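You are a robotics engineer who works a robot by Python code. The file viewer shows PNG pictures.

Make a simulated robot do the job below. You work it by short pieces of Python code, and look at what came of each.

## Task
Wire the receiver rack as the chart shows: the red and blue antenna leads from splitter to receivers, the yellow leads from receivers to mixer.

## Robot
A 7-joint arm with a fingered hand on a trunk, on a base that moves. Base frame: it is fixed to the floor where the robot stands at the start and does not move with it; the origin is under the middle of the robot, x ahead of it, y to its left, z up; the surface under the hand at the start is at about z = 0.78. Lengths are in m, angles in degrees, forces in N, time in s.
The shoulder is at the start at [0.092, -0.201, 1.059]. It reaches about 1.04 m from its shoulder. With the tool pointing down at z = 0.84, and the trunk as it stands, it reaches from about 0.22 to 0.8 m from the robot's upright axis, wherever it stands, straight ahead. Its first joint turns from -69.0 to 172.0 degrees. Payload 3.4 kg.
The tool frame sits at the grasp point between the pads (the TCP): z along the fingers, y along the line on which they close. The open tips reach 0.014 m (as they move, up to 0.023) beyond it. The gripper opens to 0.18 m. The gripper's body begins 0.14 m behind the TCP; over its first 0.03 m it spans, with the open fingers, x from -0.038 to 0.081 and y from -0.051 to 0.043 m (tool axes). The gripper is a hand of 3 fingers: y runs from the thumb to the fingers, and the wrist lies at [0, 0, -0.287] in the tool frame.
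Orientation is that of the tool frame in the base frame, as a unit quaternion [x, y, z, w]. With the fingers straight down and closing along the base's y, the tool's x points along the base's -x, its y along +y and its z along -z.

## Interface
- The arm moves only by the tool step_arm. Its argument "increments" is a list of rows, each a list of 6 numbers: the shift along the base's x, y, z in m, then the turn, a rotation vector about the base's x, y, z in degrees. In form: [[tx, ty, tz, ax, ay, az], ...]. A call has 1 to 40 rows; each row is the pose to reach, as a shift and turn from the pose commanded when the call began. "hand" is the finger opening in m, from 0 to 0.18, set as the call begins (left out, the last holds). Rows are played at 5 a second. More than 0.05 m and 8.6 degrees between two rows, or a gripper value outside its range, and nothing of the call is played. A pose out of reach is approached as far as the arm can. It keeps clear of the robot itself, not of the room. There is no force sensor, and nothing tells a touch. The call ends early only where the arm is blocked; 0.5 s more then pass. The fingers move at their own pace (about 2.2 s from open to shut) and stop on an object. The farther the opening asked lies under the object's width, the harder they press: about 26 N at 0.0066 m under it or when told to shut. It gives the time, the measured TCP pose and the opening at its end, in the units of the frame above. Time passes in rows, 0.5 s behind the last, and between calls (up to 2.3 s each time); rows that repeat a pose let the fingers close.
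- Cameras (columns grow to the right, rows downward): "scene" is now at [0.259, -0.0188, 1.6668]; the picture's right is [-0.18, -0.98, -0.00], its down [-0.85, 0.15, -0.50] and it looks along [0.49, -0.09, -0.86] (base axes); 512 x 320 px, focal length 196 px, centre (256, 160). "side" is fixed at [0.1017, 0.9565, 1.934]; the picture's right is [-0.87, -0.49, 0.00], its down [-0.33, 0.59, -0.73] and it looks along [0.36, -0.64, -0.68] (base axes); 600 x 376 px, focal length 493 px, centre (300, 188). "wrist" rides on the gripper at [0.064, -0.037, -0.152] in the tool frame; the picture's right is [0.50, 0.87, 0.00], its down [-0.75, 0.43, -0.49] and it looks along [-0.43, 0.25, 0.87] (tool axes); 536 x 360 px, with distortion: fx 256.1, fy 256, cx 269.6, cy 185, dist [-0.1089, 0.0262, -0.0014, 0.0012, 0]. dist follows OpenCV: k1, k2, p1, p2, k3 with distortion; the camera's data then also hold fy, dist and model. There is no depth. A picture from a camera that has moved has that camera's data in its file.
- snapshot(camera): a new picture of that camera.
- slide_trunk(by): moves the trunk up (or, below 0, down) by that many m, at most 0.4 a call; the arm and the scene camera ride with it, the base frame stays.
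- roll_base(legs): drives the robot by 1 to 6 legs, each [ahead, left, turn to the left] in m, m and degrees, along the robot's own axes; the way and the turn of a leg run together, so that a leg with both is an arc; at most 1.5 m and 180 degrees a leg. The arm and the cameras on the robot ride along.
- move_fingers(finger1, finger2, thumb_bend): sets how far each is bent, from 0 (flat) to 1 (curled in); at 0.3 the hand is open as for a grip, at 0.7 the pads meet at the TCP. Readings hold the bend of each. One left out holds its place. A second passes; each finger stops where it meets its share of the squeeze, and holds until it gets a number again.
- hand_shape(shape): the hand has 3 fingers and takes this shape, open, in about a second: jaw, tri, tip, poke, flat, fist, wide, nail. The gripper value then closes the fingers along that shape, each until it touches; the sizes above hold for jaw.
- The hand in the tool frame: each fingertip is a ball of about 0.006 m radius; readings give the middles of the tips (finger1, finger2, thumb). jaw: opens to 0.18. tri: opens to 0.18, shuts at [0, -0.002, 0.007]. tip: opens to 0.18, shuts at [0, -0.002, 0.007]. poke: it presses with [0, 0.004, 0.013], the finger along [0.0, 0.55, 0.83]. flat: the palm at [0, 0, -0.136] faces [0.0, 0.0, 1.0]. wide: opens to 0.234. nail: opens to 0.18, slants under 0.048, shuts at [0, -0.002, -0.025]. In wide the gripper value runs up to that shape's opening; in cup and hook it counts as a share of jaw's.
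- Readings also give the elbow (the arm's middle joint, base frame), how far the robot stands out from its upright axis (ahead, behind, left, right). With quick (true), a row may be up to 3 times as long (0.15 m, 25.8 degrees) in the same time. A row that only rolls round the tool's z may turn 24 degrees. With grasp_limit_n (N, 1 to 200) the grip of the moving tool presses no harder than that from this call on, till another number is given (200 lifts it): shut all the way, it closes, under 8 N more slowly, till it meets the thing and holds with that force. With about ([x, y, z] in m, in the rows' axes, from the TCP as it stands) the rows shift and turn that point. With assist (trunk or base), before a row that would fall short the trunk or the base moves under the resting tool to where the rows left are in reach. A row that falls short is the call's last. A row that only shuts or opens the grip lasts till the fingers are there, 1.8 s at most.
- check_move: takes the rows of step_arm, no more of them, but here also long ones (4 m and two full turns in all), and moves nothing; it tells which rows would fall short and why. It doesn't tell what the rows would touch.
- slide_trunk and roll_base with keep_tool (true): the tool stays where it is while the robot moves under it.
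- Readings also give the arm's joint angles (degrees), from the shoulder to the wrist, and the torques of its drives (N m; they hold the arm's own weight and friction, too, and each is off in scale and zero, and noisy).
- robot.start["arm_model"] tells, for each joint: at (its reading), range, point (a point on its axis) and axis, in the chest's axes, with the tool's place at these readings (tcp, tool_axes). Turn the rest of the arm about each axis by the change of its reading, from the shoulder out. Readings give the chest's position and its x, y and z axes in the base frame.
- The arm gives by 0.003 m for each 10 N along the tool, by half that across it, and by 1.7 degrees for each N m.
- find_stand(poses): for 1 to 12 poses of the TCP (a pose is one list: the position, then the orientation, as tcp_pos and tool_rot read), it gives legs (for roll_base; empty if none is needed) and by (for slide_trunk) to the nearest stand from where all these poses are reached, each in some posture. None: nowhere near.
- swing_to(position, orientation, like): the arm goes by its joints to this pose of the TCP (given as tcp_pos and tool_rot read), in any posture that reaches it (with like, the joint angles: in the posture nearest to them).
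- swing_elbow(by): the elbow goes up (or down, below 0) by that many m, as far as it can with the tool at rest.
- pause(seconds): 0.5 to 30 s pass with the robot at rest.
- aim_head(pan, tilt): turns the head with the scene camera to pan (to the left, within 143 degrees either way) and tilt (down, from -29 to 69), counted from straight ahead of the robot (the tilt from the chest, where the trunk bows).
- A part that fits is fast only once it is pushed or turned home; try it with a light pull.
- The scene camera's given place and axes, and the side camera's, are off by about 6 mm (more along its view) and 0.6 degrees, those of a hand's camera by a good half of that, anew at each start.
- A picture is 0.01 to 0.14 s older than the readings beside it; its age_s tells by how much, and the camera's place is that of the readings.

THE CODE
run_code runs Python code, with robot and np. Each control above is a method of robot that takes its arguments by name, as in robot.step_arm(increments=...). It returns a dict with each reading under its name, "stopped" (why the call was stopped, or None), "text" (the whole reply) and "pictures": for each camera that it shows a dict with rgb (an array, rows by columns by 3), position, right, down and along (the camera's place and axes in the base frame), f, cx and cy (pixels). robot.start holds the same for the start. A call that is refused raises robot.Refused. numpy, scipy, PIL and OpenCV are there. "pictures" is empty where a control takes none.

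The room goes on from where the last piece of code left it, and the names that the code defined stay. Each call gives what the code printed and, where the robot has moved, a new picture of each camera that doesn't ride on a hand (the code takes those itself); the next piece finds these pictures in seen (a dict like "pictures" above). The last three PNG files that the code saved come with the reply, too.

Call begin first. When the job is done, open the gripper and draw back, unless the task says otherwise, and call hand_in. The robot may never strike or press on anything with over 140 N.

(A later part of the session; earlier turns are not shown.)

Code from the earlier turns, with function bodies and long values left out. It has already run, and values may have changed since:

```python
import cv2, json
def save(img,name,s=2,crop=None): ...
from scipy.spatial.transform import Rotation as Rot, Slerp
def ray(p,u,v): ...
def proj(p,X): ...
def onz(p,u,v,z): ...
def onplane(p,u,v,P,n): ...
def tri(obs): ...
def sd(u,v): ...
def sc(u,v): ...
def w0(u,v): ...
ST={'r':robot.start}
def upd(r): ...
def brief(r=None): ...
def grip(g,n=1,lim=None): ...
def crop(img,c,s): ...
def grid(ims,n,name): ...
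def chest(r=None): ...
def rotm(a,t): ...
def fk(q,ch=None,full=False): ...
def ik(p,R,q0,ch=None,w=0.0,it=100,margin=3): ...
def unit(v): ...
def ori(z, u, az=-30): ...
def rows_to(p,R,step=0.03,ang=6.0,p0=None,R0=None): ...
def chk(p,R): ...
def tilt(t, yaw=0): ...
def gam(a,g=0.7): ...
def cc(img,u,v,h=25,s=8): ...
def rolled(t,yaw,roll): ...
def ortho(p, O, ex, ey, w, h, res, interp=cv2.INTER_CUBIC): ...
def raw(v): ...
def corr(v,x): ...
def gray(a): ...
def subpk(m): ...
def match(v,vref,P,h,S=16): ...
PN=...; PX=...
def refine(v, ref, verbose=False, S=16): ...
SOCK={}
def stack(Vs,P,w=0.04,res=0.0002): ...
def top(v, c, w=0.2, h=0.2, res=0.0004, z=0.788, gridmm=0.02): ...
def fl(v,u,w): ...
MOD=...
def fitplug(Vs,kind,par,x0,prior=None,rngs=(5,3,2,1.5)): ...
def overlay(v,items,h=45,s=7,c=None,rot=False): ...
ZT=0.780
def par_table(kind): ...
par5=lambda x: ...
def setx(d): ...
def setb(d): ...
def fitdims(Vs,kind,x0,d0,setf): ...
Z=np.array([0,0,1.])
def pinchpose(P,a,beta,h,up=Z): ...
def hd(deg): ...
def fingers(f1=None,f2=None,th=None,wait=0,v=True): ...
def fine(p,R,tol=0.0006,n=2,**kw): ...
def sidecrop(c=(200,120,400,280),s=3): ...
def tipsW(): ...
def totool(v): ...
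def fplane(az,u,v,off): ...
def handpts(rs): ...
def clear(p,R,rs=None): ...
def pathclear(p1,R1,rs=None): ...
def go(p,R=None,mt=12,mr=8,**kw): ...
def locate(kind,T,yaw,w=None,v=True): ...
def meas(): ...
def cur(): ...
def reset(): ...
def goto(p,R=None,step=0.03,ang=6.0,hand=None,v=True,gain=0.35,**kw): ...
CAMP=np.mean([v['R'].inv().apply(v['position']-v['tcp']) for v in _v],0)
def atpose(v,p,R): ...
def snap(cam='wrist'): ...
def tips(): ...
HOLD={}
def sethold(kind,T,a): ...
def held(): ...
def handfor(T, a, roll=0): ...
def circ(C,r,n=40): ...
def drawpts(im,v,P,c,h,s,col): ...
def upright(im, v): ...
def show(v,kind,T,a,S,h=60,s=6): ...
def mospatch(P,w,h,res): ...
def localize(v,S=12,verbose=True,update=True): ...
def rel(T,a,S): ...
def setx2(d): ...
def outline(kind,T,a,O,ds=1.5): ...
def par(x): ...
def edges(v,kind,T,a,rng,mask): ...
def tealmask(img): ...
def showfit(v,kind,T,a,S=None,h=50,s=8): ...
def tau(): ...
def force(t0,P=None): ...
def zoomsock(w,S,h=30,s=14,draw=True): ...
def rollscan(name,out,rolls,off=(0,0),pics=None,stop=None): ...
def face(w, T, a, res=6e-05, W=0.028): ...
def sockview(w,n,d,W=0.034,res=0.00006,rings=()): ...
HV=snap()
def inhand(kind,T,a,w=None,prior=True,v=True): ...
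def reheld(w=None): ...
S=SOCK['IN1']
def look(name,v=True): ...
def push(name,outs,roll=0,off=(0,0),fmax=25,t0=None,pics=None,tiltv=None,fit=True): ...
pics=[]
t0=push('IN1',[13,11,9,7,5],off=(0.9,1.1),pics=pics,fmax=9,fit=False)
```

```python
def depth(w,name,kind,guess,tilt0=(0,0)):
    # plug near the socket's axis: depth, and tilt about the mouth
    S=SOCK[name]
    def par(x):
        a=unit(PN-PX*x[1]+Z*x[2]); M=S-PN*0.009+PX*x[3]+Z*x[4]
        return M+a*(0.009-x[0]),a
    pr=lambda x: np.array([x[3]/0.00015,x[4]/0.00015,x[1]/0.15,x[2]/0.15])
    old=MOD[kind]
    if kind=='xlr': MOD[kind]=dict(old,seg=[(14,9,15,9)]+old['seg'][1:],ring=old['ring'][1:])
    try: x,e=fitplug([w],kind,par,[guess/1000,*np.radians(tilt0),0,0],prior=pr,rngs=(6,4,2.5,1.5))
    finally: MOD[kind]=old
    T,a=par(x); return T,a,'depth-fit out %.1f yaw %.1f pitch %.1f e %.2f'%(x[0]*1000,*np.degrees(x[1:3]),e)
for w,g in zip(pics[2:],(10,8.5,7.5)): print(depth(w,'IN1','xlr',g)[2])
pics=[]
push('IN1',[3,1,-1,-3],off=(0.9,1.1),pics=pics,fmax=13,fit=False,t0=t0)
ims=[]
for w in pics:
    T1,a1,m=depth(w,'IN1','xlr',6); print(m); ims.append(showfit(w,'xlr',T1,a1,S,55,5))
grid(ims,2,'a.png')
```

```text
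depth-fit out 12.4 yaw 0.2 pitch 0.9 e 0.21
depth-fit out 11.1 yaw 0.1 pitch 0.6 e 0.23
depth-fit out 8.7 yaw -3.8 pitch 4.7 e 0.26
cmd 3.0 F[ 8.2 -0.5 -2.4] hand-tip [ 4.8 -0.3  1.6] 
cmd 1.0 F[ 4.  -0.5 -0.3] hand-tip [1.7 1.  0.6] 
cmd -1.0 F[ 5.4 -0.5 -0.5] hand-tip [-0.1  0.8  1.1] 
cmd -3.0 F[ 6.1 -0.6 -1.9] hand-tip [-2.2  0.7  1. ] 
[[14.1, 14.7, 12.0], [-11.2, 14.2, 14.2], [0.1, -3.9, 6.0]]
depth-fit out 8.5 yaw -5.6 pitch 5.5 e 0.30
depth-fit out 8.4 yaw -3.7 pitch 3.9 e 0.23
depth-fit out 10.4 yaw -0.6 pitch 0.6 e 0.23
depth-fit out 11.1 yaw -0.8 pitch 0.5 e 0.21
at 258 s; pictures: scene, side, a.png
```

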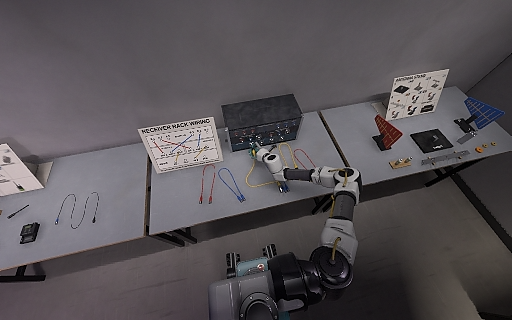

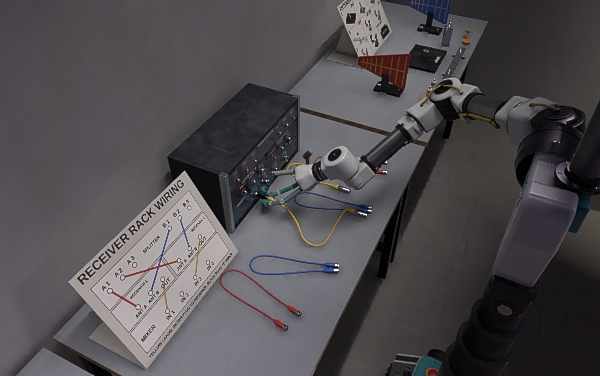

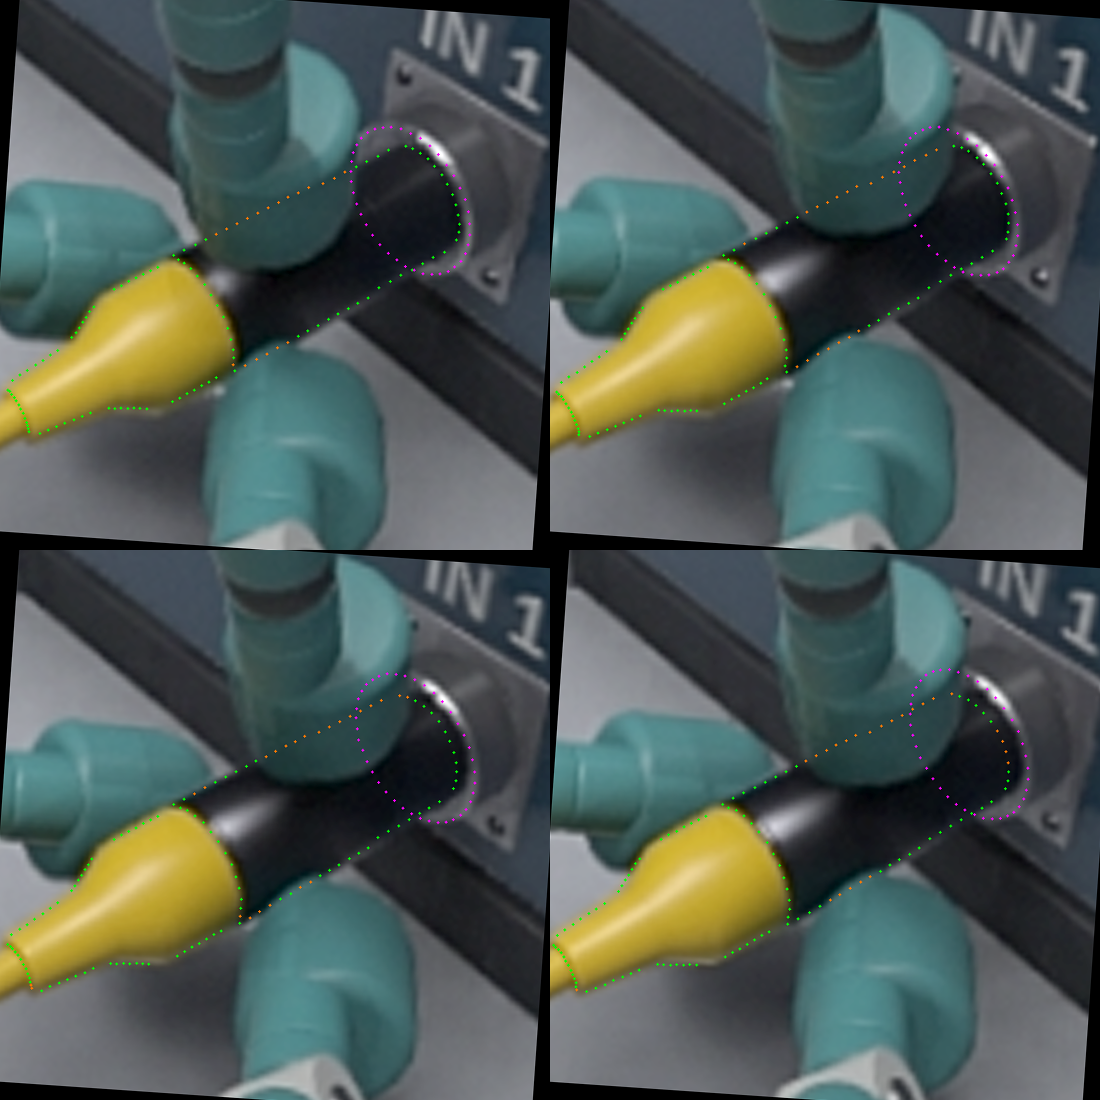

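```python
push('IN1',[2,6,14,30],off=(0.9,1.1),fit=False,t0=t0)
HOLD['T']=HOLD['T']-HOLD['a']*0.012
T1,a1,w=look('IN1'); T1,a1,w=look('IN1')
im=[showfit(w,'xlr',T1,a1,S,55,6)]
p,R=handfor(S-PN*0.075,PN); go(p,R,step=0.012,ang=3)
T1,a1,w=look('IN1'); im+=[showfit(w,'xlr',T1,a1,S,55,6)]; print(tips())
grid(im,2,'a.png')
```

```text
cmd 2.0 F[-0.1  0.3  0.4] hand-tip [1.4 1.2 1.4] 
cmd 6.0 F[ 0.7 -0.4 -0.1] hand-tip [5.4 1.1 1.6] 
cmd 14.0 F[-1.3  0.7  0.8] hand-tip [14.   0.6  1.7] 
cmd 30.0 F[ 0.5 -0.4 -0. ] hand-tip [29.8  0.9  1.5] 
[[14.3, 14.7, 11.9], [-10.8, 13.9, 13.8], [0.3, -3.8, 5.2]]
plug tip [ 0.7529 -0.0033  0.8297] yaw -0.9 pitch 5.7 | pinch s 32.4 lat 0.0 up 3.4 thumb s 25.7 D 15.1 e 0.26
   IN1 out 42.2 right 3.3 up 3.9 | yaw -3.5 pitch 5.7 | hold [  8.5 -10.4  33. ] [ 0.21  -0.686  0.696]
plug tip [ 0.7529 -0.0032  0.8295] yaw -0.7 pitch 5.5 | pinch s 32.4 lat 0.0 up 3.4 thumb s 25.7 D 15.1 e 0.26
   IN1 out 42.2 right 3.2 up 3.7 | yaw -3.3 pitch 5.5 | hold [  8.4 -10.3  33.1] [ 0.208 -0.684  0.7  ]
meas-goal mm [-0.8 -1.3 -0.1] deg [-0.12 -0.29 -0.38] q [73.1, 48.3, -114.6, 100.9, 2.1, -30.9, -76.3] 
plug tip [ 0.7206 -0.0028  0.8264] yaw 1.3 pitch 1.1 | pinch s 32.6 lat -0.1 up 3.4 thumb s 25.6 D 15.0 e 0.23
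   IN1 out 74.5 right 1.4 up 0.6 | yaw -1.3 pitch 1.1 | hold [  8.8 -10.8  32.7] [ 0.221 -0.696  0.684]
[[14.3, 14.7, 11.9], [-10.8, 13.9, 13.8], [0.3, -3.8, 5.2]]
at 263 s; pictures: scene, side, a.png
```

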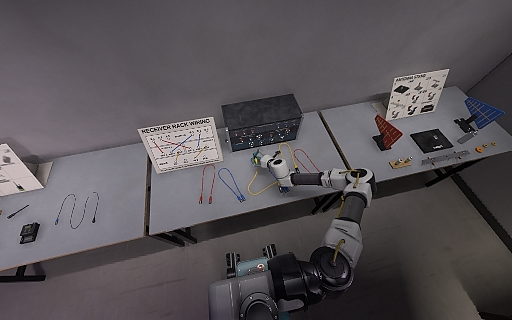

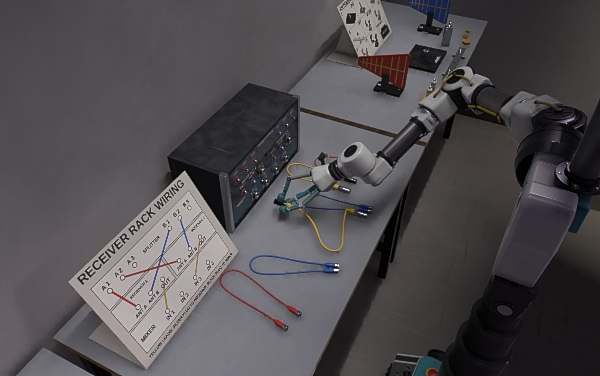

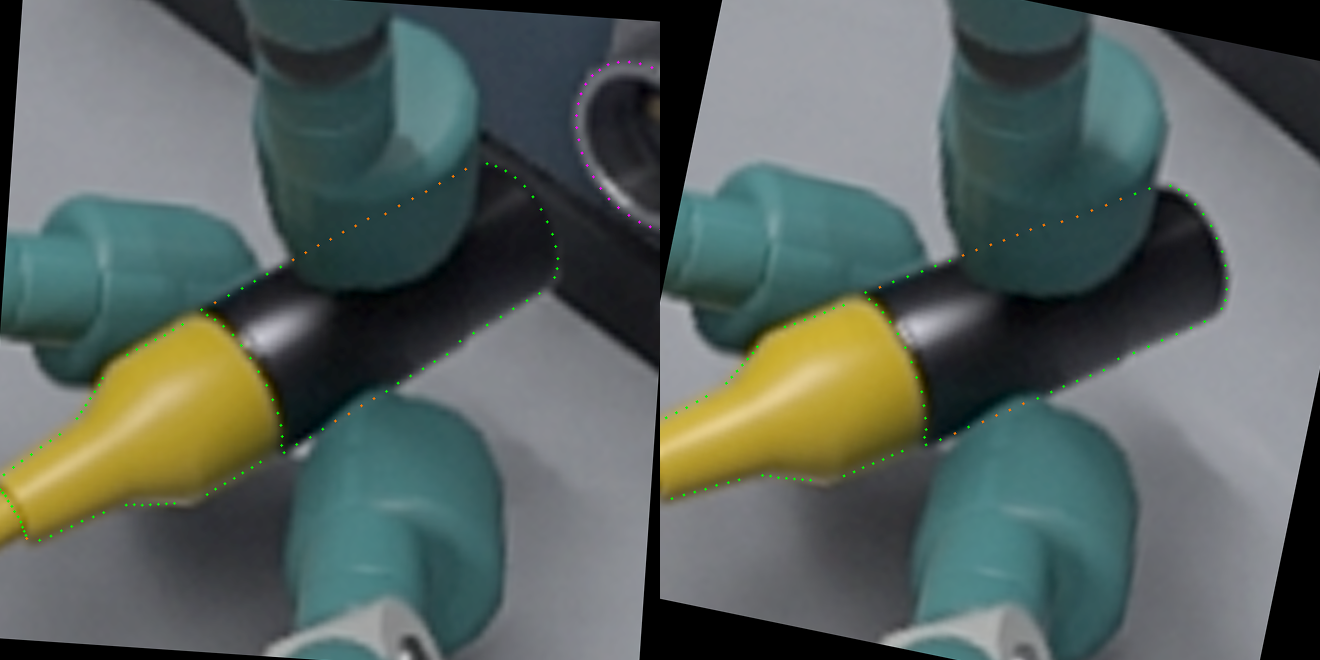

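```python
def ringres(v,kind,T,a,rng=4):
    q,n,wt=edges(v,kind,T,a,rng,tealmask(v['rgb'])); P,N,Sx=outline(kind,T,a,v['position']); uv=proj(v,P)
    ax=unit(proj(v,T)-proj(v,T-a*0.01)); o=((q-uv)*n).sum(1); out={}
    for s in np.unique(Sx[Sx<0]):
        m=(Sx==s)&(wt>0); out[float(-1-s)]=(o*np.sign(n@ax))[m].round(1).tolist()
    return out
Tk,ak,_=locate('xlr',[0.708,-0.0484],-44.5,HV)
print(ringres(HV,'xlr',Tk,ak))
print(ringres(w,'xlr',T1,a1))
def strip(v,kind,T,a,L=(-0.01,0.085),W=0.034,res=0.0001):
    # picture on the plane through the axis that faces the camera
    d=T-v['position']; e1=-unit(d-a*(d@a)); e2=np.cross(a,e1)
    C=T-a*(L[0]+L[1])/2
    im=gam(ortho(v,C,a,e2,L[1]-L[0],W,res),0.6).copy()
    P=outline(kind,T,a,v['position'])[0]; O=v['position']
    Q=O+(P-O)*(((T-O)@e1)/((P-O)@e1))[:,None]
    for qq in Q: cv2.circle(im,(int(round((qq-C)@a/res+im.shape[1]/2-.5)),int(round((qq-C)@e2/res+im.shape[0]/2-.5))),1,(0,255,0),-1)
    return im
grid([strip(HV,'xlr',Tk,ak,L=(-0.02,0.085),res=0.00008),strip(w,'xlr',T1,a1,L=(-0.02,0.085),res=0.00008)],1,'a.png')
```

```text
xlr tip [ 0.708  -0.0484  0.7895] yaw -44.5 e 0.22
{72.0: [-0.2, -0.2, -0.1, 0.0, 0.1, 0.1, 0.1, 0.0, -0.1, -0.2, -0.3, -0.4, -0.4], 42.0: [-0.5, -0.5, -0.7, -0.7, -0.8, 0.2, 0.9, -0.8, -0.7, -0.7, -0.6, -0.7, -0.7], 0.0: [0.1, 0.1, 0.2, 0.2, 0.2, 0.3, 0.3, 0.3, 0.2, 0.1, 0.1, 0.2, -0.1]}
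{72.0: [-0.2, -0.0, 0.2, 0.4, 0.5, 0.6, 0.5, 0.3, -0.5, -0.8, -0.6, -0.2, 3.3], 42.0: [-0.5, -0.4, -0.3, -0.4, 0.4, -0.3, 0.0, 0.1, -0.0, -0.2, -0.2, -0.4, 2.9], 0.0: [-0.4, -0.3, -0.1, -0.0, 0.0, 0.0, 0.1, 0.1, 0.1, 0.1, 0.1, 0.0, -0.2]}
at 263 s; pictures: a.png
```

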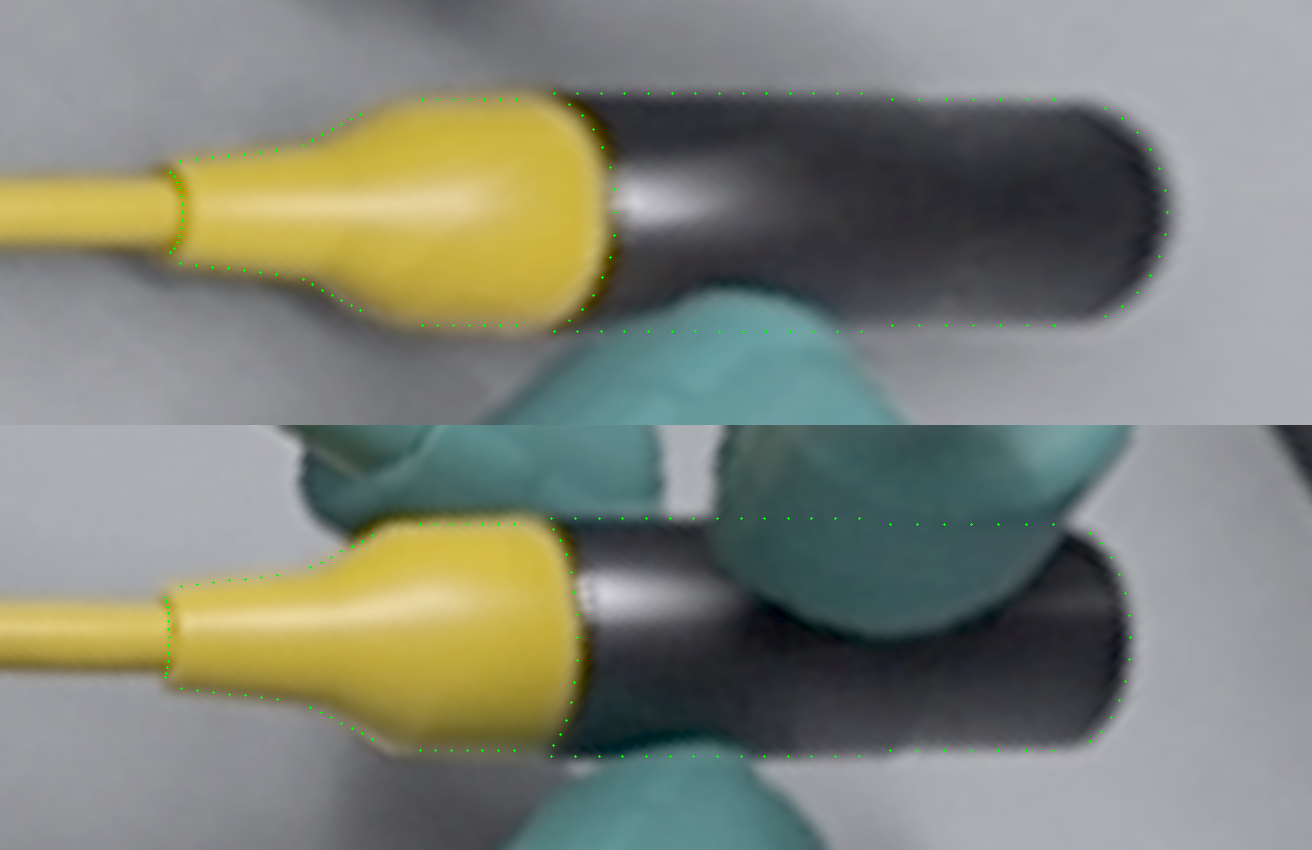

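```python
def bootmask(img,col):
    f=img.astype(np.float32); r,g,b=f[...,0],f[...,1],f[...,2]; s=r+g+b+20
    return {'y':(np.minimum(r,g*1.2)-b)/s,'r':(r-np.maximum(g,b))/s,'b':(b-np.maximum(r,g*1.0))/s}[col].clip(0,0.25)
def track(w0,w,col='y'):
    # image shift of the boot in the hand, as mm along the axis (+ = back) and across
    v0=atpose(w0,np.zeros(3),Rot.identity()); s=0.055 if HOLD['kind']=='xlr' else 0.032
    C=HOLD['T']-HOLD['a']*s; c=proj(v0,C).round().astype(int); h=26 if HOLD['kind']=='xlr' else 20; m=14
    A=bootmask(w0['rgb'],col)[c[1]-h:c[1]+h,c[0]-h:c[0]+h]; B=bootmask(w['rgb'],col)[c[1]-h-m:c[1]+h+m,c[0]-h-m:c[0]+h+m]
    pk,mx=subpk(cv2.matchTemplate(B,A,cv2.TM_CCOEFF_NORMED))
    if pk is None: return np.array([np.nan,np.nan])
    e2=unit(np.cross(HOLD['a'],C-CAMP)); J=np.array([proj(v0,C-HOLD['a']*0.001)-proj(v0,C),proj(v0,C+e2*0.001)-proj(v0,C)]).T
    return np.linalg.solve(J,pk-m)
def probe(name,outs,off=(0,0),roll=0,wref=None,col='y',lagmax=2.5,pics=None,t0=None,v=True):
    S0=SOCK[name]; S=S0+PX*off[0]/1000+Z*off[1]/1000; log=[]
    for o in outs:
        p,R=handfor(S-PN*o/1000,PN,roll); r=goto(p,R,step=0.004,v=False,gain=0.0)
        if t0 is None: t0=tau()
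        F=force(t0,held()[0]); w=localize(snap(),update=False,verbose=False,S=20)
        if wref is None: wref=w
        d=w['tcp']+w['R'].apply(HOLD['T'])-S0; sl=track(wref,w,col); out=-d@PN*1000+sl[0]
        if v: print('cmd %.1f F %s hand %s slip %s plug-out %.1f'%(o,F.round(1),(np.array([-d@PN,d@PX,d[2]])*1000).round(1),sl.round(1),out),r['stopped'] or '')
        log.append((o,out,F[0]))
        if pics is not None: pics.append(w)
        if r['stopped'] or not out-o<lagmax: break
    return log
def stage(name,out,off=(0,0),roll=0):
    p,R=handfor(SOCK[name]+PX*off[0]/1000+Z*off[1]/1000-PN*out/1000,PN,roll); go(p,R,step=0.008,ang=4,v=False,mr=3,mt=3); w=localize(snap(),verbose=False)
    return w
# middle between the two solutions
HOLD['a']=unit(HOLD['a']+np.array([0.166,-0.611,0.774])); HOLD['T']=HOLD['T']-0.0325*(unit([0.221,-0.696,0.684])-HOLD['a']); print(HOLD)
wref=stage('IN1',18,(-40,0)); pp=[]
probe('IN1',[8,5,3,2,1,0,-1,-2,-3,-4,-5,-6],(-40,0),wref=wref,pics=pp)
stage('IN1',18,(-40,0)); wref=stage('IN1',18,(3,-3))
probe('IN1',[16,14,13,12,11,10,9,8,7,6,5],(3,-3),wref=wref,pics=pp); pr=pp[-1]
stage('IN1',18,(3,-3)); wref=stage('IN1',18)
probe('IN1',[16,14,13,12,11,10,9,8,7,6,5],(0,0),wref=wref,pics=pp); pc_=pp[-1]
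stage('IN1',18)
grid([sockview(w,'IN1',0.0105,rings=(9,13),res=0.00006) for w in (pr,pc_)],2,'a.png')
```

```text
{'kind': 'xlr', 'T': array([ 0.0079, -0.0095,  0.0343]), 'a': array([ 0.1938, -0.6548,  0.7305])}
cmd 8.0 F [0. 0. 0.] hand [  7.9 -39.3   0.3] slip [-0.  -0.1] plug-out 7.9 
cmd 5.0 F [-1.7  0.6  1. ] hand [  5.1 -39.8   0.6] slip [-0.  -0.1] plug-out 5.0 
cmd 3.0 F [ 0.6 -0.2 -0.2] hand [  2.9 -39.9  -0.1] slip [-0.  -0.1] plug-out 2.9 
cmd 2.0 F [ 0.4 -0.1 -0.2] hand [  1.8 -40.1   0.3] slip [-0.  -0.1] plug-out 1.8 
cmd 1.0 F [ 0.7 -0.1 -0.1] hand [  0.6 -40.3  -0.3] slip [-0.  -0.1] plug-out 0.6 
cmd 0.0 F [-0.7  0.5  0.5] hand [ -0.3 -39.6   0.1] slip [-0.  -0.1] plug-out -0.3 
cmd -1.0 F [ 1.7  0.  -0.7] hand [ -0.8 -39.8   0. ] slip [0.4 0.1] plug-out -0.4 
cmd -2.0 F [ 3.8 -0.4 -0.7] hand [ -1.3 -39.8   0.3] slip [0.7 0.5] plug-out -0.6 
cmd -3.0 F [ 4.7 -0.1 -1. ] hand [ -2.1 -39.9   0.3] slip [1.6 0.4] plug-out -0.5 
cmd -4.0 F [ 5.3 -0.1 -1.4] hand [ -2.8 -39.8   0.4] slip [2.1 0.2] plug-out -0.7 
cmd 16.0 F [0. 0. 0.] hand [16.6  3.  -3.1] slip [-0. -0.] plug-out 16.6 
cmd 14.0 F [ 2.6 -1.1 -1.4] hand [14.4  2.9 -3.5] slip [-0. -0.] plug-out 14.4 
cmd 13.0 F [ 1.3 -0.7 -1. ] hand [13.2  2.6 -3.1] slip [-0.  -0.1] plug-out 13.1 
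cmd 12.0 F [ 0.6 -0.6 -0.5] hand [11.9  2.5 -3.6] slip [-0.  -0.1] plug-out 11.9 
cmd 11.0 F [ 0.7 -0.6 -0.5] hand [10.8  2.5 -3.3] slip [-0.  -0.1] plug-out 10.8 
cmd 10.0 F [-1.7  0.2  1.5] hand [10.7  2.5 -3.3] slip [-0.  -0.1] plug-out 10.7 
cmd 9.0 F [ 1.6 -0.5 -0.8] hand [ 9.1  3.4 -3.2] slip [0.1 0.1] plug-out 9.2 
cmd 8.0 F [ 3.  -0.8 -1.3] hand [ 9.   3.3 -3.3] slip [0.1 0.1] plug-out 9.2 
cmd 7.0 F [ 3.7 -0.9 -0.7] hand [ 8.6  3.2 -3.1] slip [0.8 0.1] plug-out 9.5 
cmd 6.0 F [ 5.9 -1.  -1.8] hand [ 7.9  3.3 -3. ] slip [ 1.2 -0.2] plug-out 9.1 
cmd 16.0 F [0. 0. 0.] hand [16.1 -0.7  0.1] slip [-0. -0.] plug-out 16.1 
cmd 14.0 F [ 3.6 -1.3 -1.8] hand [13.9 -0.2 -0.3] slip [-0. -0.] plug-out 13.9 
cmd 13.0 F [ 2.5 -0.7 -1.1] hand [13.8 -0.3 -0.3] slip [-0. -0.] plug-out 13.8 
cmd 12.0 F [ 2.2 -0.8 -1.4] hand [12.6 -0.5  0.3] slip [-0. -0.] plug-out 12.5 
cmd 11.0 F [ 2.9 -1.  -1.4] hand [11.4 -0.5 -0.3] slip [-0. -0.] plug-out 11.4 
cmd 10.0 F [ 4.  -1.2 -2.4] hand [10.1 -0.6 -0.1] slip [-0.  -0.1] plug-out 10.1 
cmd 9.0 F [ 1.7 -0.6 -0.9] hand [10.  -0.6 -0. ] slip [-0.  -0.1] plug-out 10.0 
cmd 8.0 F [ 5.6 -1.2 -2.6] hand [ 8.7 -0.7  0.3] slip [ 0.2 -0.2] plug-out 8.9 
cmd 7.0 F [ 5.3 -0.8 -2.6] hand [ 8.6 -0.7  0.1] slip [ 0.8 -0.2] plug-out 9.4 
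cmd 6.0 F [ 7.2 -1.1 -2.6] hand [ 8.1 -0.7  0.4] slip [ 1.1 -0.3] plug-out 9.1
at 286 s; pictures: scene, side, a.png
```

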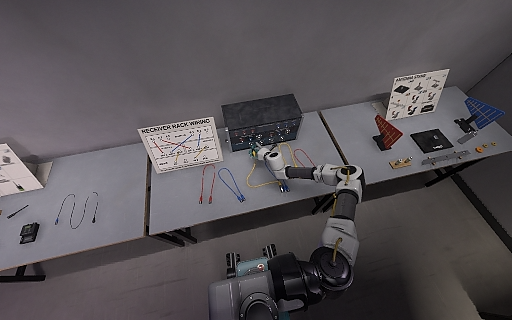

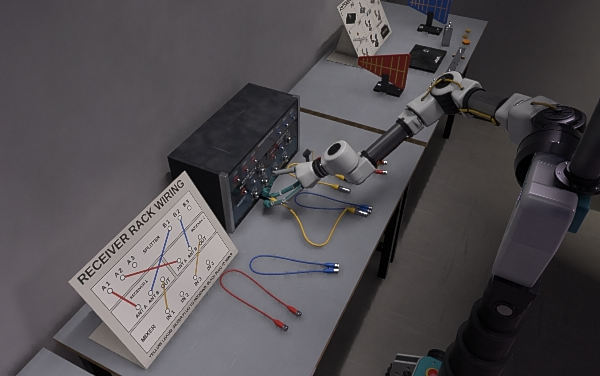

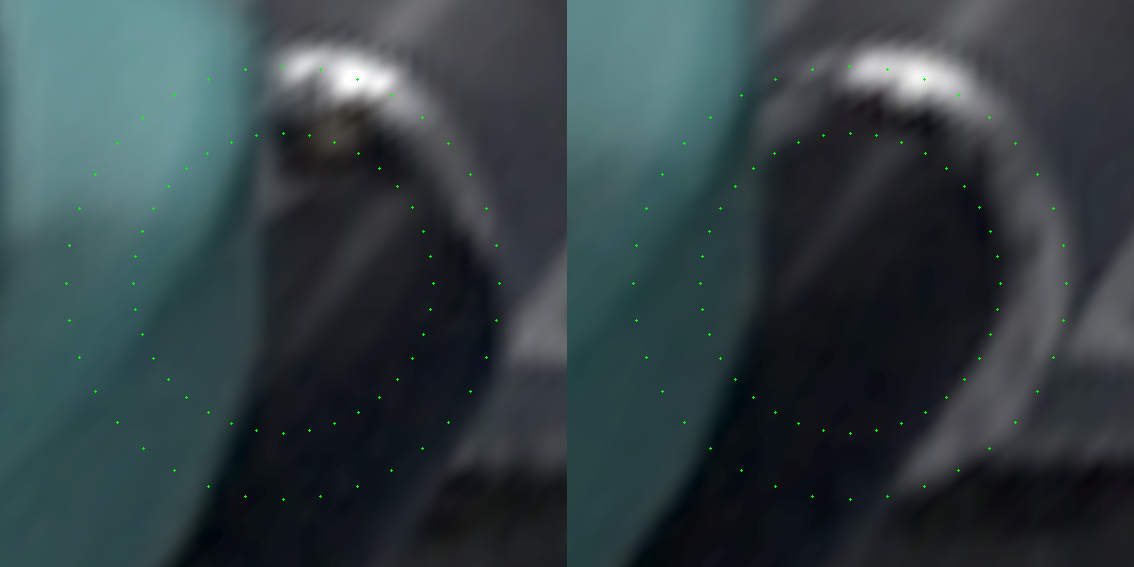

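```python
pp=[]; done=False
for ro in (8,16,24,32,-8,-16,-24,-32):
    wref=stage('IN1',15,(0,-0.3),ro)
    log=probe('IN1',[11,8.5,7],(0,-0.3),ro,wref=wref,pics=pp,v=False)
    print(ro,np.round(log,1).tolist())
    if log[-1][1]<7.9: done=True; break
    stage('IN1',15,(0,-0.3),ro)
print(tips())
grid([sockview(w,'IN1',0.010,rings=(9,13),res=0.0001) for w in pp[2::3]],4,'a.png')
```

```text
8 [[11.0, 11.0, 0.0], [8.5, 9.0, -0.5], [7.0, 9.2, 2.5]]
16 [[11.0, 10.1, 0.0], [8.5, 8.9, 1.2], [7.0, 9.1, 3.7]]
24 [[11.0, 10.6, 0.0], [8.5, 9.0, 2.7], [7.0, 8.8, 5.3]]
32 [[11.0, 11.2, 0.0], [8.5, 9.1, 1.3], [7.0, 9.2, 4.4]]
-8 [[11.0, 10.7, 0.0], [8.5, 9.2, 0.5], [7.0, 9.3, 3.9]]
-16 [[11.0, 11.1, 0.0], [8.5, 9.2, 0.6], [7.0, 9.2, 2.1]]
-24 [[11.0, 11.1, 0.0], [8.5, 8.9, 0.1], [7.0, 8.9, 1.6]]
-32 [[11.0, 11.6, 0.0], [8.5, 9.2, 0.8], [7.0, 9.1, 4.6]]
[[14.7, 14.3, 12.2], [-10.6, 13.2, 13.7], [0.6, -2.6, 3.8]]
at 318 s; pictures: scene, side, a.png
```

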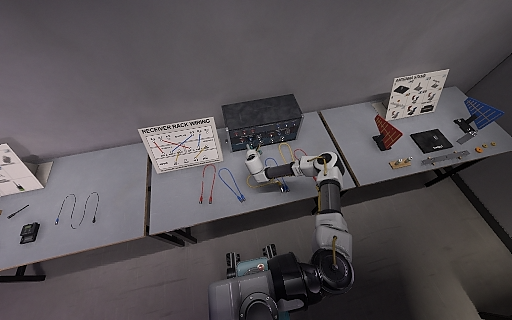

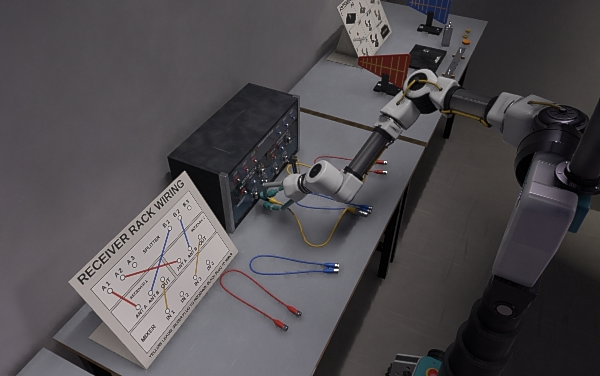

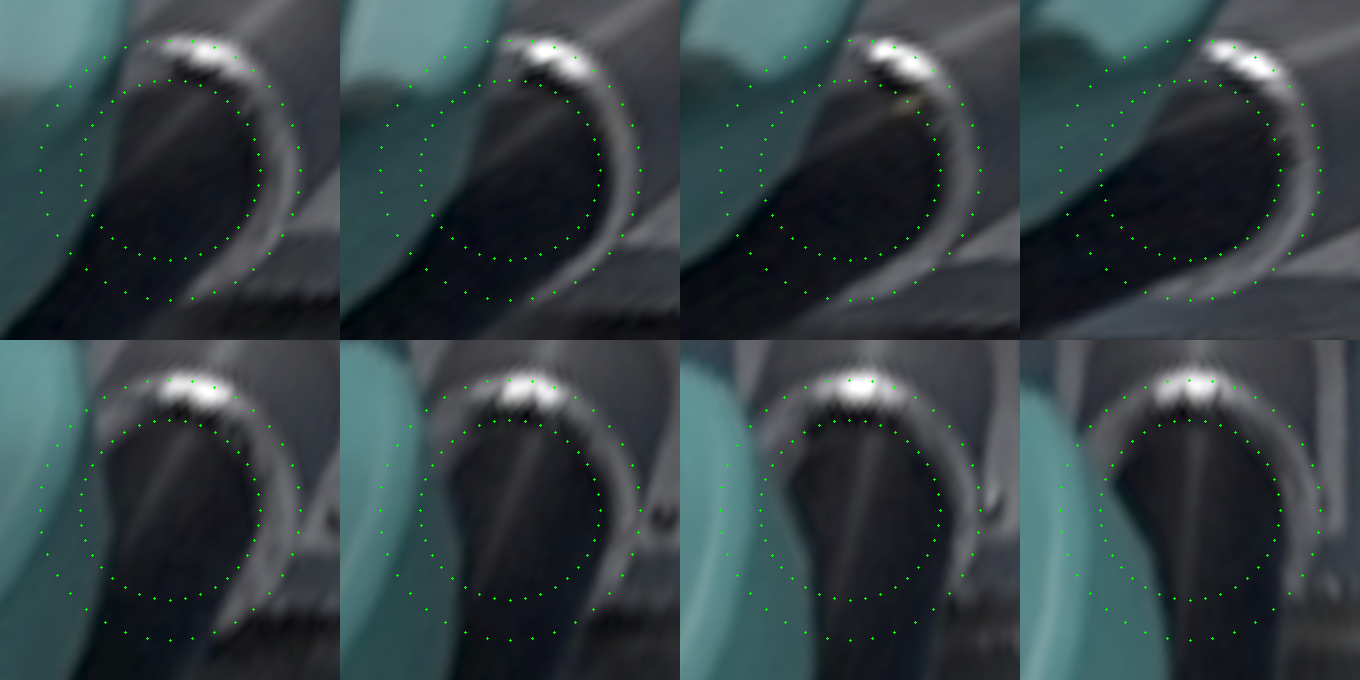

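```python
AXIS={'a':PN.copy()}
def setaxis(yaw=0,pitch=0): AXIS['a']=unit(PN-PX*np.tan(np.radians(yaw))+Z*np.tan(np.radians(pitch)))
_hf=handfor
def handfor(T,a,roll=0): return _hf(T,AXIS['a'] if a is PN else a,roll)
stage('IN1',17,(0,-0.3),-32); stage('IN1',17,(0,0),-15); stage('IN1',17,(0,0),0)
setaxis(0,-12); pp=[]
for off in ((0,2.5),(0,-2),(0,-0.7)):
    wref=stage('IN1',17,off,0)
    log=probe('IN1',[13,11,10,9,8,7,6,5],off,0,wref=wref,pics=pp,v=False,lagmax=2)
    print(off,np.round(log,1).tolist()); 
    im.append(sockview(pp[-1],'IN1',0.010,rings=(9,13),res=0.00008))
    stage('IN1',17,off,0)
setaxis(); grid(im[-3:],3,'a.png')
```

```text
(0, 2.5) [[13.0, 12.7, 0.0], [11.0, 11.3, 0.3], [10.0, 11.1, 1.3], [9.0, 11.3, 2.6]]
(0, -2) [[13.0, 13.1, 0.0], [11.0, 11.6, 1.0], [10.0, 10.8, 2.8], [9.0, 10.8, 4.0], [8.0, 11.1, 4.0]]
(0, -0.7) [[13.0, 13.4, 0.0], [11.0, 10.8, 1.1], [10.0, 10.9, 2.9], [9.0, 10.9, 4.6], [8.0, 11.0, 5.8]]
at 335 s; pictures: scene, side, a.png
```

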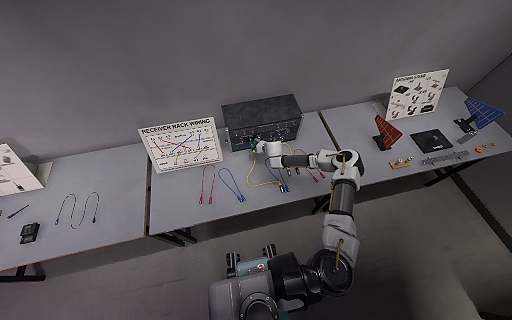

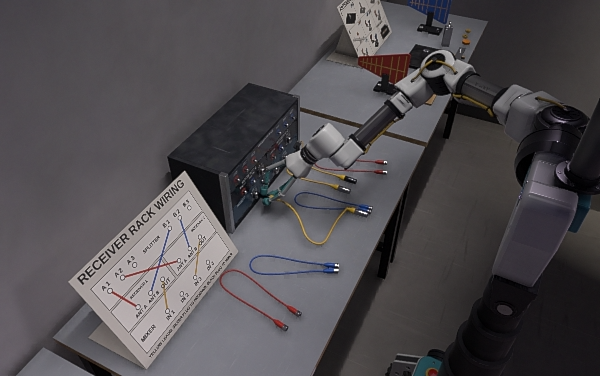

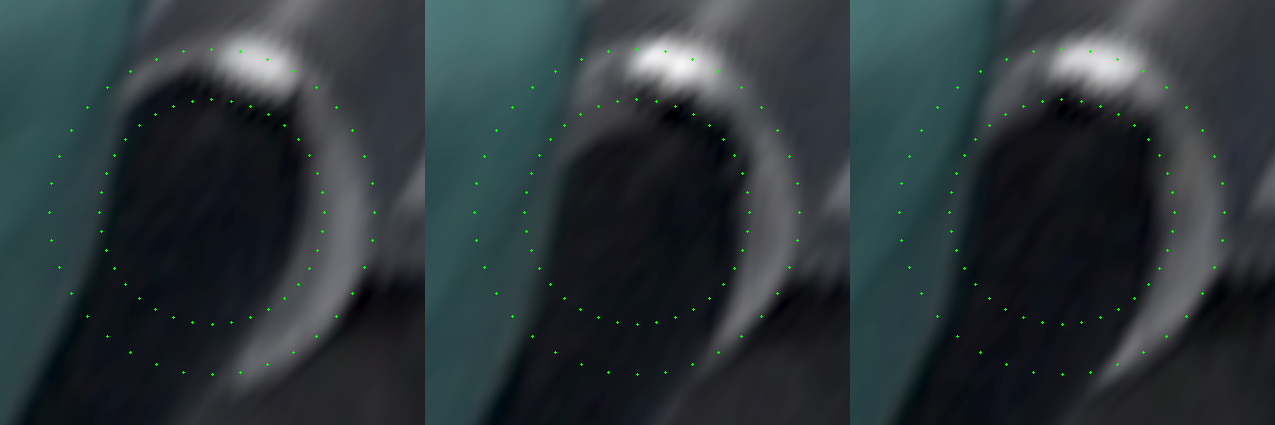

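```python
stage('IN1',40)
a=hd(-20); T=np.array([0.715,-0.02,0.7895])
p,R=handfor(T+Z*0.015,a); go(p,R,step=0.01,ang=4,mt=3)
w=reheld()
p,R=handfor(T+Z*0.001,a); goto(p,R,step=0.005); 
fingers(th=0.62); fingers(0.64,0.64); fingers(0.615,0.615)
p,R=cur(); goto(p+Z*0.012,R,step=0.006); w=snap(); T,a,w=locate('xlr',T,-20,w); im=[showfit(w,'xlr',T,a,None,55,5)]
goto(p+Z*0.06,R,step=0.015)
go([0.69,-0.05,0.87],ori(tilt(70,60),hd(-80)),step=0.02)
Rv=ori(tilt(55,105),hd(-75))
go([0.705,-0.03,0.84],Rv,step=0.02)
w=snap(); T,a,w=locate('xlr',T,np.degrees(np.arctan2(a[1],a[0])),w)
grid(im+[overlay(w,[('xlr',T,a)],45,6),face(w,T,a)],3,'a.png')
```

```text
meas-goal mm [-1.1  0.3 -0.5] deg [ 0.24 -0.14  0.08] q [62.5, 40.1, -106.2, 101.5, -0.2, -60.7, -64.6] 
plug tip [ 0.7128 -0.0206  0.8061] yaw -21.9 pitch 5.2 | pinch s 31.2 lat -0.1 up 1.6 thumb s 26.0 D 15.7 e 0.26
meas-goal mm [ 0.4 -1.2  1.6] deg [ 0.26 -0.34 -0.22] q [63.6, 41.6, -105.8, 100.4, 5.3, -53.7, -66.8] 
bend [0.63, 0.65, 0.59] tips mm [[15.9, 13.6, 12.4], [-9.4, 12.4, 15.5], [-0.4, -31.2, 6.9]] gap 0.0315 
bend [0.64, 0.64, 0.62] tips mm [[17.0, 10.1, 6.6], [-17.4, 9.4, 8.8], [0.5, -24.7, 7.1]] gap 0.0238 
bend [0.61, 0.61, 0.62] tips mm [[22.9, 14.4, 6.9], [-23.3, 12.6, 7.3], [0.5, -24.7, 7.1]] gap 0.0298 
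meas-goal mm [ 0.6  0.5 -1.5] deg [ 0.04 -0.15 -0.02] q [64.4, 42.1, -105.6, 101.8, 6.4, -54.5, -67.5] 
xlr tip [ 0.7152 -0.023   0.7895] yaw -20.1 e 0.32
meas-goal mm [-0.2 -0.9  0.2] deg [ 0.04 -0.15 -0.02] q [68.6, 44.2, -104.5, 107.8, 11.5, -58.1, -70.7] 
meas-goal mm [-0.4 -1.5  0.9] deg [ 0.16 -0.25  0.11] q [83.8, 41.5, -100.4, 86.8, 90.7, -55.1, -117.8] 
meas-goal mm [ 1.3 -0.3 -0.5] deg [-0.   -0.54 -0.15] q [72.1, 11.4, -54.0, 19.1, 88.2, -89.1, -163.4] 
xlr tip [ 0.7135 -0.0236  0.7895] yaw -20.9 e 0.15
at 348 s; pictures: scene, side, a.png
```

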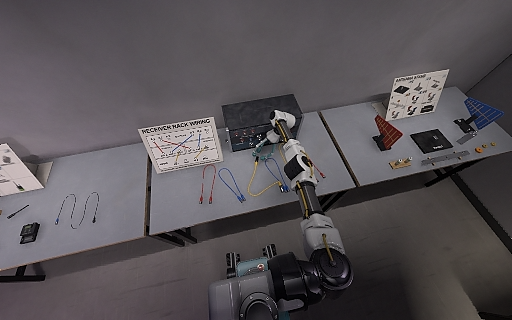

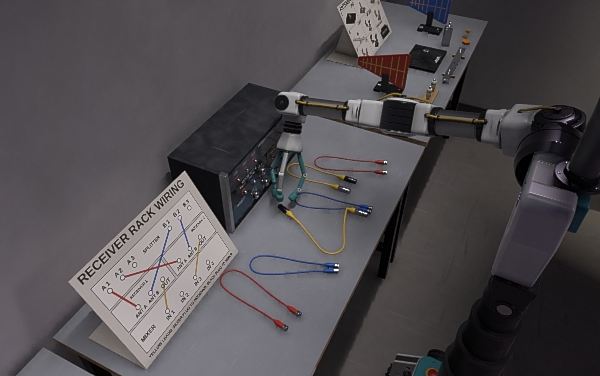

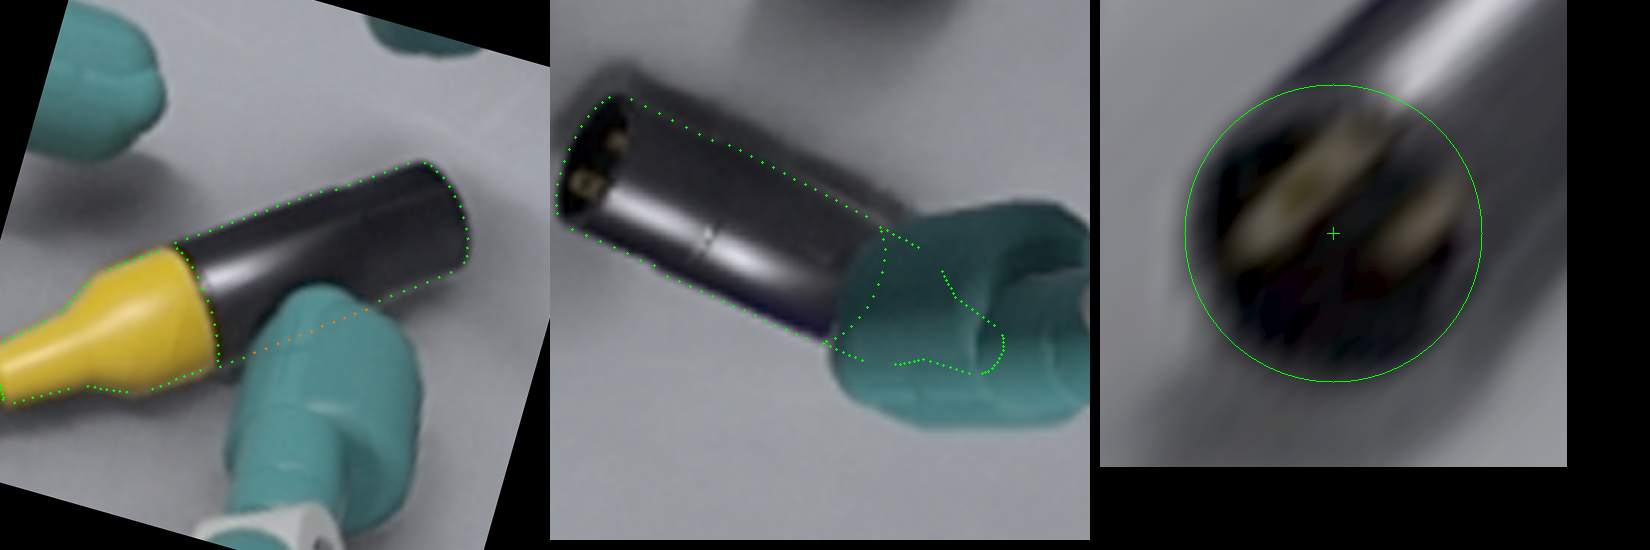

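```python
def yawof(a): return np.degrees(np.arctan2(a[1],a[0]))
def hover(kind,T,a,s,beta=35,dz=0.03,g=None):
    h=MOD[kind]['R']/1000+0.006
    p,R=pinchpose(T-a*s,a,beta,h)
    go(p+Z*0.08-a*0.015,R,v=False); go(p+Z*dz,R,v=False)
    T,a,w=locate(kind,T,yawof(a)); return T,a,w
def descend(kind,T,a,s,beta=35,press=0.003):
    h=MOD[kind]['R']/1000+0.006
    p,R=pinchpose(T-a*s,a,beta,h)
    rr=np.linalg.norm(np.array(ST['r']['fingertips'])[:2,:2],axis=1).mean()
    zb=(p+R.apply([0,rr/2,0.007]))[2]-ZT      # height of the lower balls at p
    p=p+Z*(0.0075-zb)
    goto(p+Z*0.006,R,step=0.008,v=False); t0=tau()
    goto(p-Z*press,R,step=0.003,gain=0,v=False); print('down',force(t0).round(1),tips())
    return p,R
go([0.68,-0.03,0.89],ori(tilt(65,40),hd(-80)),step=0.02)
grip(0.034,2)
T,a,w=hover('xlr',T,a,0.045)
p,R=descend('xlr',T,a,0.045,press=0.002)
grip(0.022,2); print(tips()); grip(0.0,5); print(tips()); wa=snap()
goto(p+Z*0.025,R,step=0.006); print(tips())
T1,a1,w=inhand('xlr',T+Z*0.025,a); sethold('xlr',T1,a1); print(HOLD)
im=[showfit(w,'xlr',T1,a1,None,55,6)]
p,R=handfor(S-PN*0.07,PN); go(p,R,step=0.012,ang=4)
T1,a1,w=look('IN1'); im+=[showfit(w,'xlr',T1,a1,S,55,6)]
grid(im,2,'a.png')
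```

```text
meas-goal mm [ 25.3  -1.8 -46.3] deg [16.19 24.39  8.55] q [77.7, 3.9, -51.3, 0.9, 83.9, -87.6, -172.3] 
xlr tip [ 0.7156 -0.0245  0.7895] yaw -21.3 e 0.20
down [ 0.1 -0.2 -0.5] [[19.8, 10.6, 8.0], [-19.6, 11.5, 7.0], [-0.4, -23.0, 8.6]]
[[14.9, 7.4, 6.6], [-15.7, 7.6, 7.0], [0.3, -17.4, 6.6]]
[[2.4, 5.4, 8.1], [-4.3, 3.7, 6.7], [0.4, -1.1, 5.7]]
meas-goal mm [ 32.6 -23.   17.2] deg [48.34 57.08 19.49] q [77.7, 3.9, -51.3, 1.0, 83.9, -87.6, -172.2] 
[[2.4, 5.4, 8.1], [-4.3, 3.7, 6.7], [0.4, -1.1, 5.7]]
plug tip [ 0.7239 -0.0563  0.8422] yaw -32.5 pitch 9.6 | pinch s 36.3 lat 12.7 up 5.6 thumb s 30.5 D 13.9 e 0.32
{'kind': 'xlr', 'T': array([ 0.0158, -0.0223, -0.0151]), 'a': array([ 0.1074, -0.8462, -0.5219])}
Traceback (most recent call last):
  File "code64", line 25, in <module>
    p,R=handfor(S-PN*0.07,PN); go(p,R,step=0.012,ang=4)
                               ~~^^^^^^^^^^^^^^^^^^^^^^
  File "code29", line 37, in go
    if c['table']<mt or c['rack']<mr or c['chart']<10: raise Exception('clearance '+str(c))
                                                       ^^^^^^^^^^^^^^^^^^^^^^^^^^^^^^^^^^^^
Exception: clearance {'table': -302.7, 'rack': -70.0, 'chart': 165.1}
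at 356 s; pictures: scene, side
```

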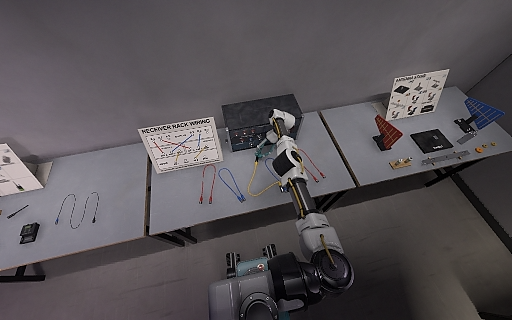

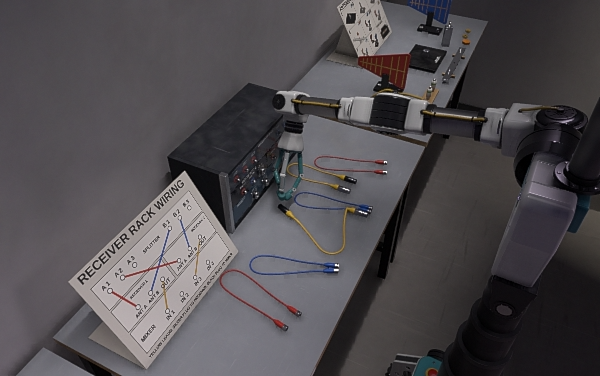

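```python
print(ST['r']['text'][:600])
_goto=goto
def goto(p,R=None,tol=0.012,**kw):
    if R is None: R=cur()[1]
    r=_goto(p,R,**kw); pm,Rm=meas()
    if np.linalg.norm(pm-np.array(p))>tol or np.degrees((Rm*R.inv()).magnitude())>4:
        reset(); raise Exception('fell short: '+str((pm-np.array(p))*1000)+str(r['joint angles'])+str(r['stopped'])+r['text'][:300])
    return r
reset(); p,R=cur()
goto(p+np.array([-0.06,0,0.02]),R,step=0.02); brief()
```

```text
clock: 355.8
tcp_pos: [0.7057, -0.0309, 0.843]
tool_rot: [-0.58, 0.762, 0.26, 0.121]
finger_gap: 0.0
shape: jaw
bend: [0.7, 0.7, 0.71]
fingertips: [[0.0024, 0.0054, 0.0081], [-0.0043, 0.0037, 0.0067], [0.0004, -0.0011, 0.0057]]
joint angles: [77.7, 3.9, -51.3, 1.0, 83.9, -87.6, -172.2]
joint torques: [27.46, 1.69, 0.1, 4.37, -0.32, -0.21, -0.04]
elbow: [0.406, -0.0798, 1.219]
out of reach, approached as far as the arm can: row 1 (row 1: joint 4, 7 at its end (1 is at the shoulder); short by 0.004 m and 6.0 degrees)
joints allow a turn about the tool's z of: [340.0, 0.0]
trunk travel left (down
meas-goal mm [ 60.1   0.  -20. ] deg [0. 0. 0.] q [77.7, 3.9, -51.3, 1.0, 83.9, -87.6, -172.2] 
Traceback (most recent call last):
  File "code65", line 11, in <module>
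    goto(p+np.array([-0.06,0,0.02]),R,step=0.02); brief()
    ~~~~^^^^^^^^^^^^^^^^^^^^^^^^^^^^^^^^^^^^^^^^
  File "code65", line 8, in goto
    reset(); raise Exception('fell short: '+str((pm-np.array(p))*1000)+str(r['joint angles'])+str(r['stopped'])+r['text'][:300])
             ^^^^^^^^^^^^^^^^^^^^^^^^^^^^^^^^^^^^^^^^^^^^^^^^^^^^^^^^^^^^^^^^^^^^^^^^^^^^^^^^^^^^^^^^^^^^^^^^^^^^^^^^^^^^^^^^^^^
Exception: fell short: [ 60.1   0.  -20. ][77.7, 3.9, -51.3, 1.0, 83.9, -87.6, -172.2]Noneclock: 356.2
tcp_pos: [0.7058, -0.0309, 0.843]
tool_rot: [-0.58, 0.762, 0.26, 0.121]
finger_gap: 0.0
shape: jaw
bend: [0.7, 0.7, 0.71]
fingertips: [[0.0024, 0.0054, 0.0081], [-0.0043, 0.0037, 0.0067], [0.0004, -0.0011, 0.0057]]
joint angles: [77.7, 3.9, -51.3, 1.0, 83.9, -87.6, -172.2]
joint torques
at 356 s; pictures: scene, side
```

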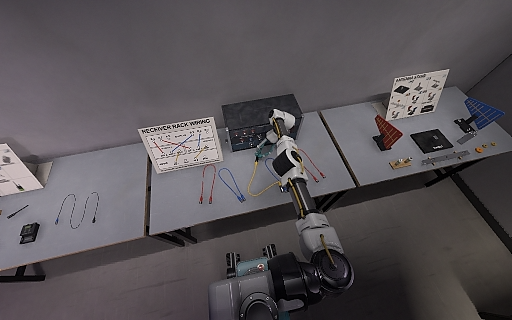

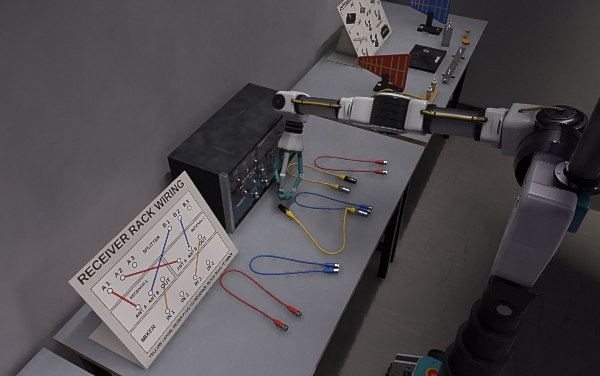

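```python
print(ST['r']['text'][300:900])
r=upd(robot.slide_trunk(by=0.15)); reset(); brief()
q0=np.array(r['joint angles'])
p=np.array([0.58,-0.03,1.05]); R=ori(tilt(75,60),hd(-90))
q,e=ik(p,R,[75,25,-70,90,80,-85,-120],w=0.2); print(q,e)
for t in np.linspace(0,1,8):
    pp_,RR=fk(q0+(q-q0)*t); print(pp_,clear(pp_,Rot.from_matrix(RR)))
```

```text
: [27.79, 1.62, -0.24, 4.29, -0.29, -0.21, -0.05]
elbow: [0.406, -0.0798, 1.219]
out of reach, approached as far as the arm can: row 1 (row 1: joint 4, 7 at its end (1 is at the shoulder); short by 0.015 m and 0.0 degrees)
joints allow a turn about the tool's z of: [340.0, 0.0]
trunk travel left (down, up): [-0.393, 0.149]
robot x, y, heading: [0.0015, 0.1204, -0.1]
stands out: [0.792, 0.256, 0.256, 0.359]
chest position: [0.0098, 0.117, 1.2872]
chest axes: [[0.9998, 0.0006, -0.0208], [-0.0005, 1.0, 0.0032], [0.0208, -0.0032, 0.9998]]
head pan, tilt: [-10.2, 59.6]
t 358.9 tcp [0.7064, -0.0296, 0.9915] rot [-0.58, 0.762, 0.26, 0.121] gap 0.0 bend [0.7, 0.7, 0.71] stop None
  q [73.5, 4.7, -18.3, 8.0, 51.1, -90.3, -169.3] elbow [0.3951, -0.0994, 1.3539] tips [[0.0024, 0.0054, 0.0081], [-0.0043, 0.0037, 0.0067], [0.0004, -0.0011, 0.0057]]
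[ 69.3125  49.2113 -80.3313 109.9403  75.4492 -73.7646 -91.1613] 4.290130475018075e-16
[ 0.7025 -0.0289  0.9958] {'table': (np.float64(199.0), 1), 'rack': (np.float64(41.2), 28), 'chart': np.float64(255.0)}
[ 0.7737 -0.0951  1.0542] {'table': (np.float64(256.7), 1), 'rack': (np.float64(31.4), 23), 'chart': np.float64(298.1)}
[ 0.8146 -0.131   1.1123] {'table': (np.float64(314.1), 1), 'rack': (np.float64(82.1), 1), 'chart': np.float64(330.1)}
[ 0.8267 -0.136   1.1535] {'table': (np.float64(354.8), 1), 'rack': (np.float64(122.8), 1), 'chart': np.float64(342.7)}
[ 0.811  -0.1171  1.1661] {'table': (np.float64(367.2), 1), 'rack': (np.float64(135.2), 1), 'chart': np.float64(332.5)}
[ 0.766  -0.0861  1.1472] {'table': (np.float64(348.6), 1), 'rack': (np.float64(123.6), 1), 'chart': np.float64(311.8)}
[ 0.6894 -0.0543  1.1035] {'table': (np.float64(305.8), 1), 'rack': (np.float64(123.3), 23), 'chart': np.float64(309.1)}
[ 0.58 -0.03  1.05] {'table': (np.float64(253.7), 1), 'rack': (np.float64(193.2), 25), 'chart': np.float64(339.5)}
at 359 s; pictures: scene, side
```

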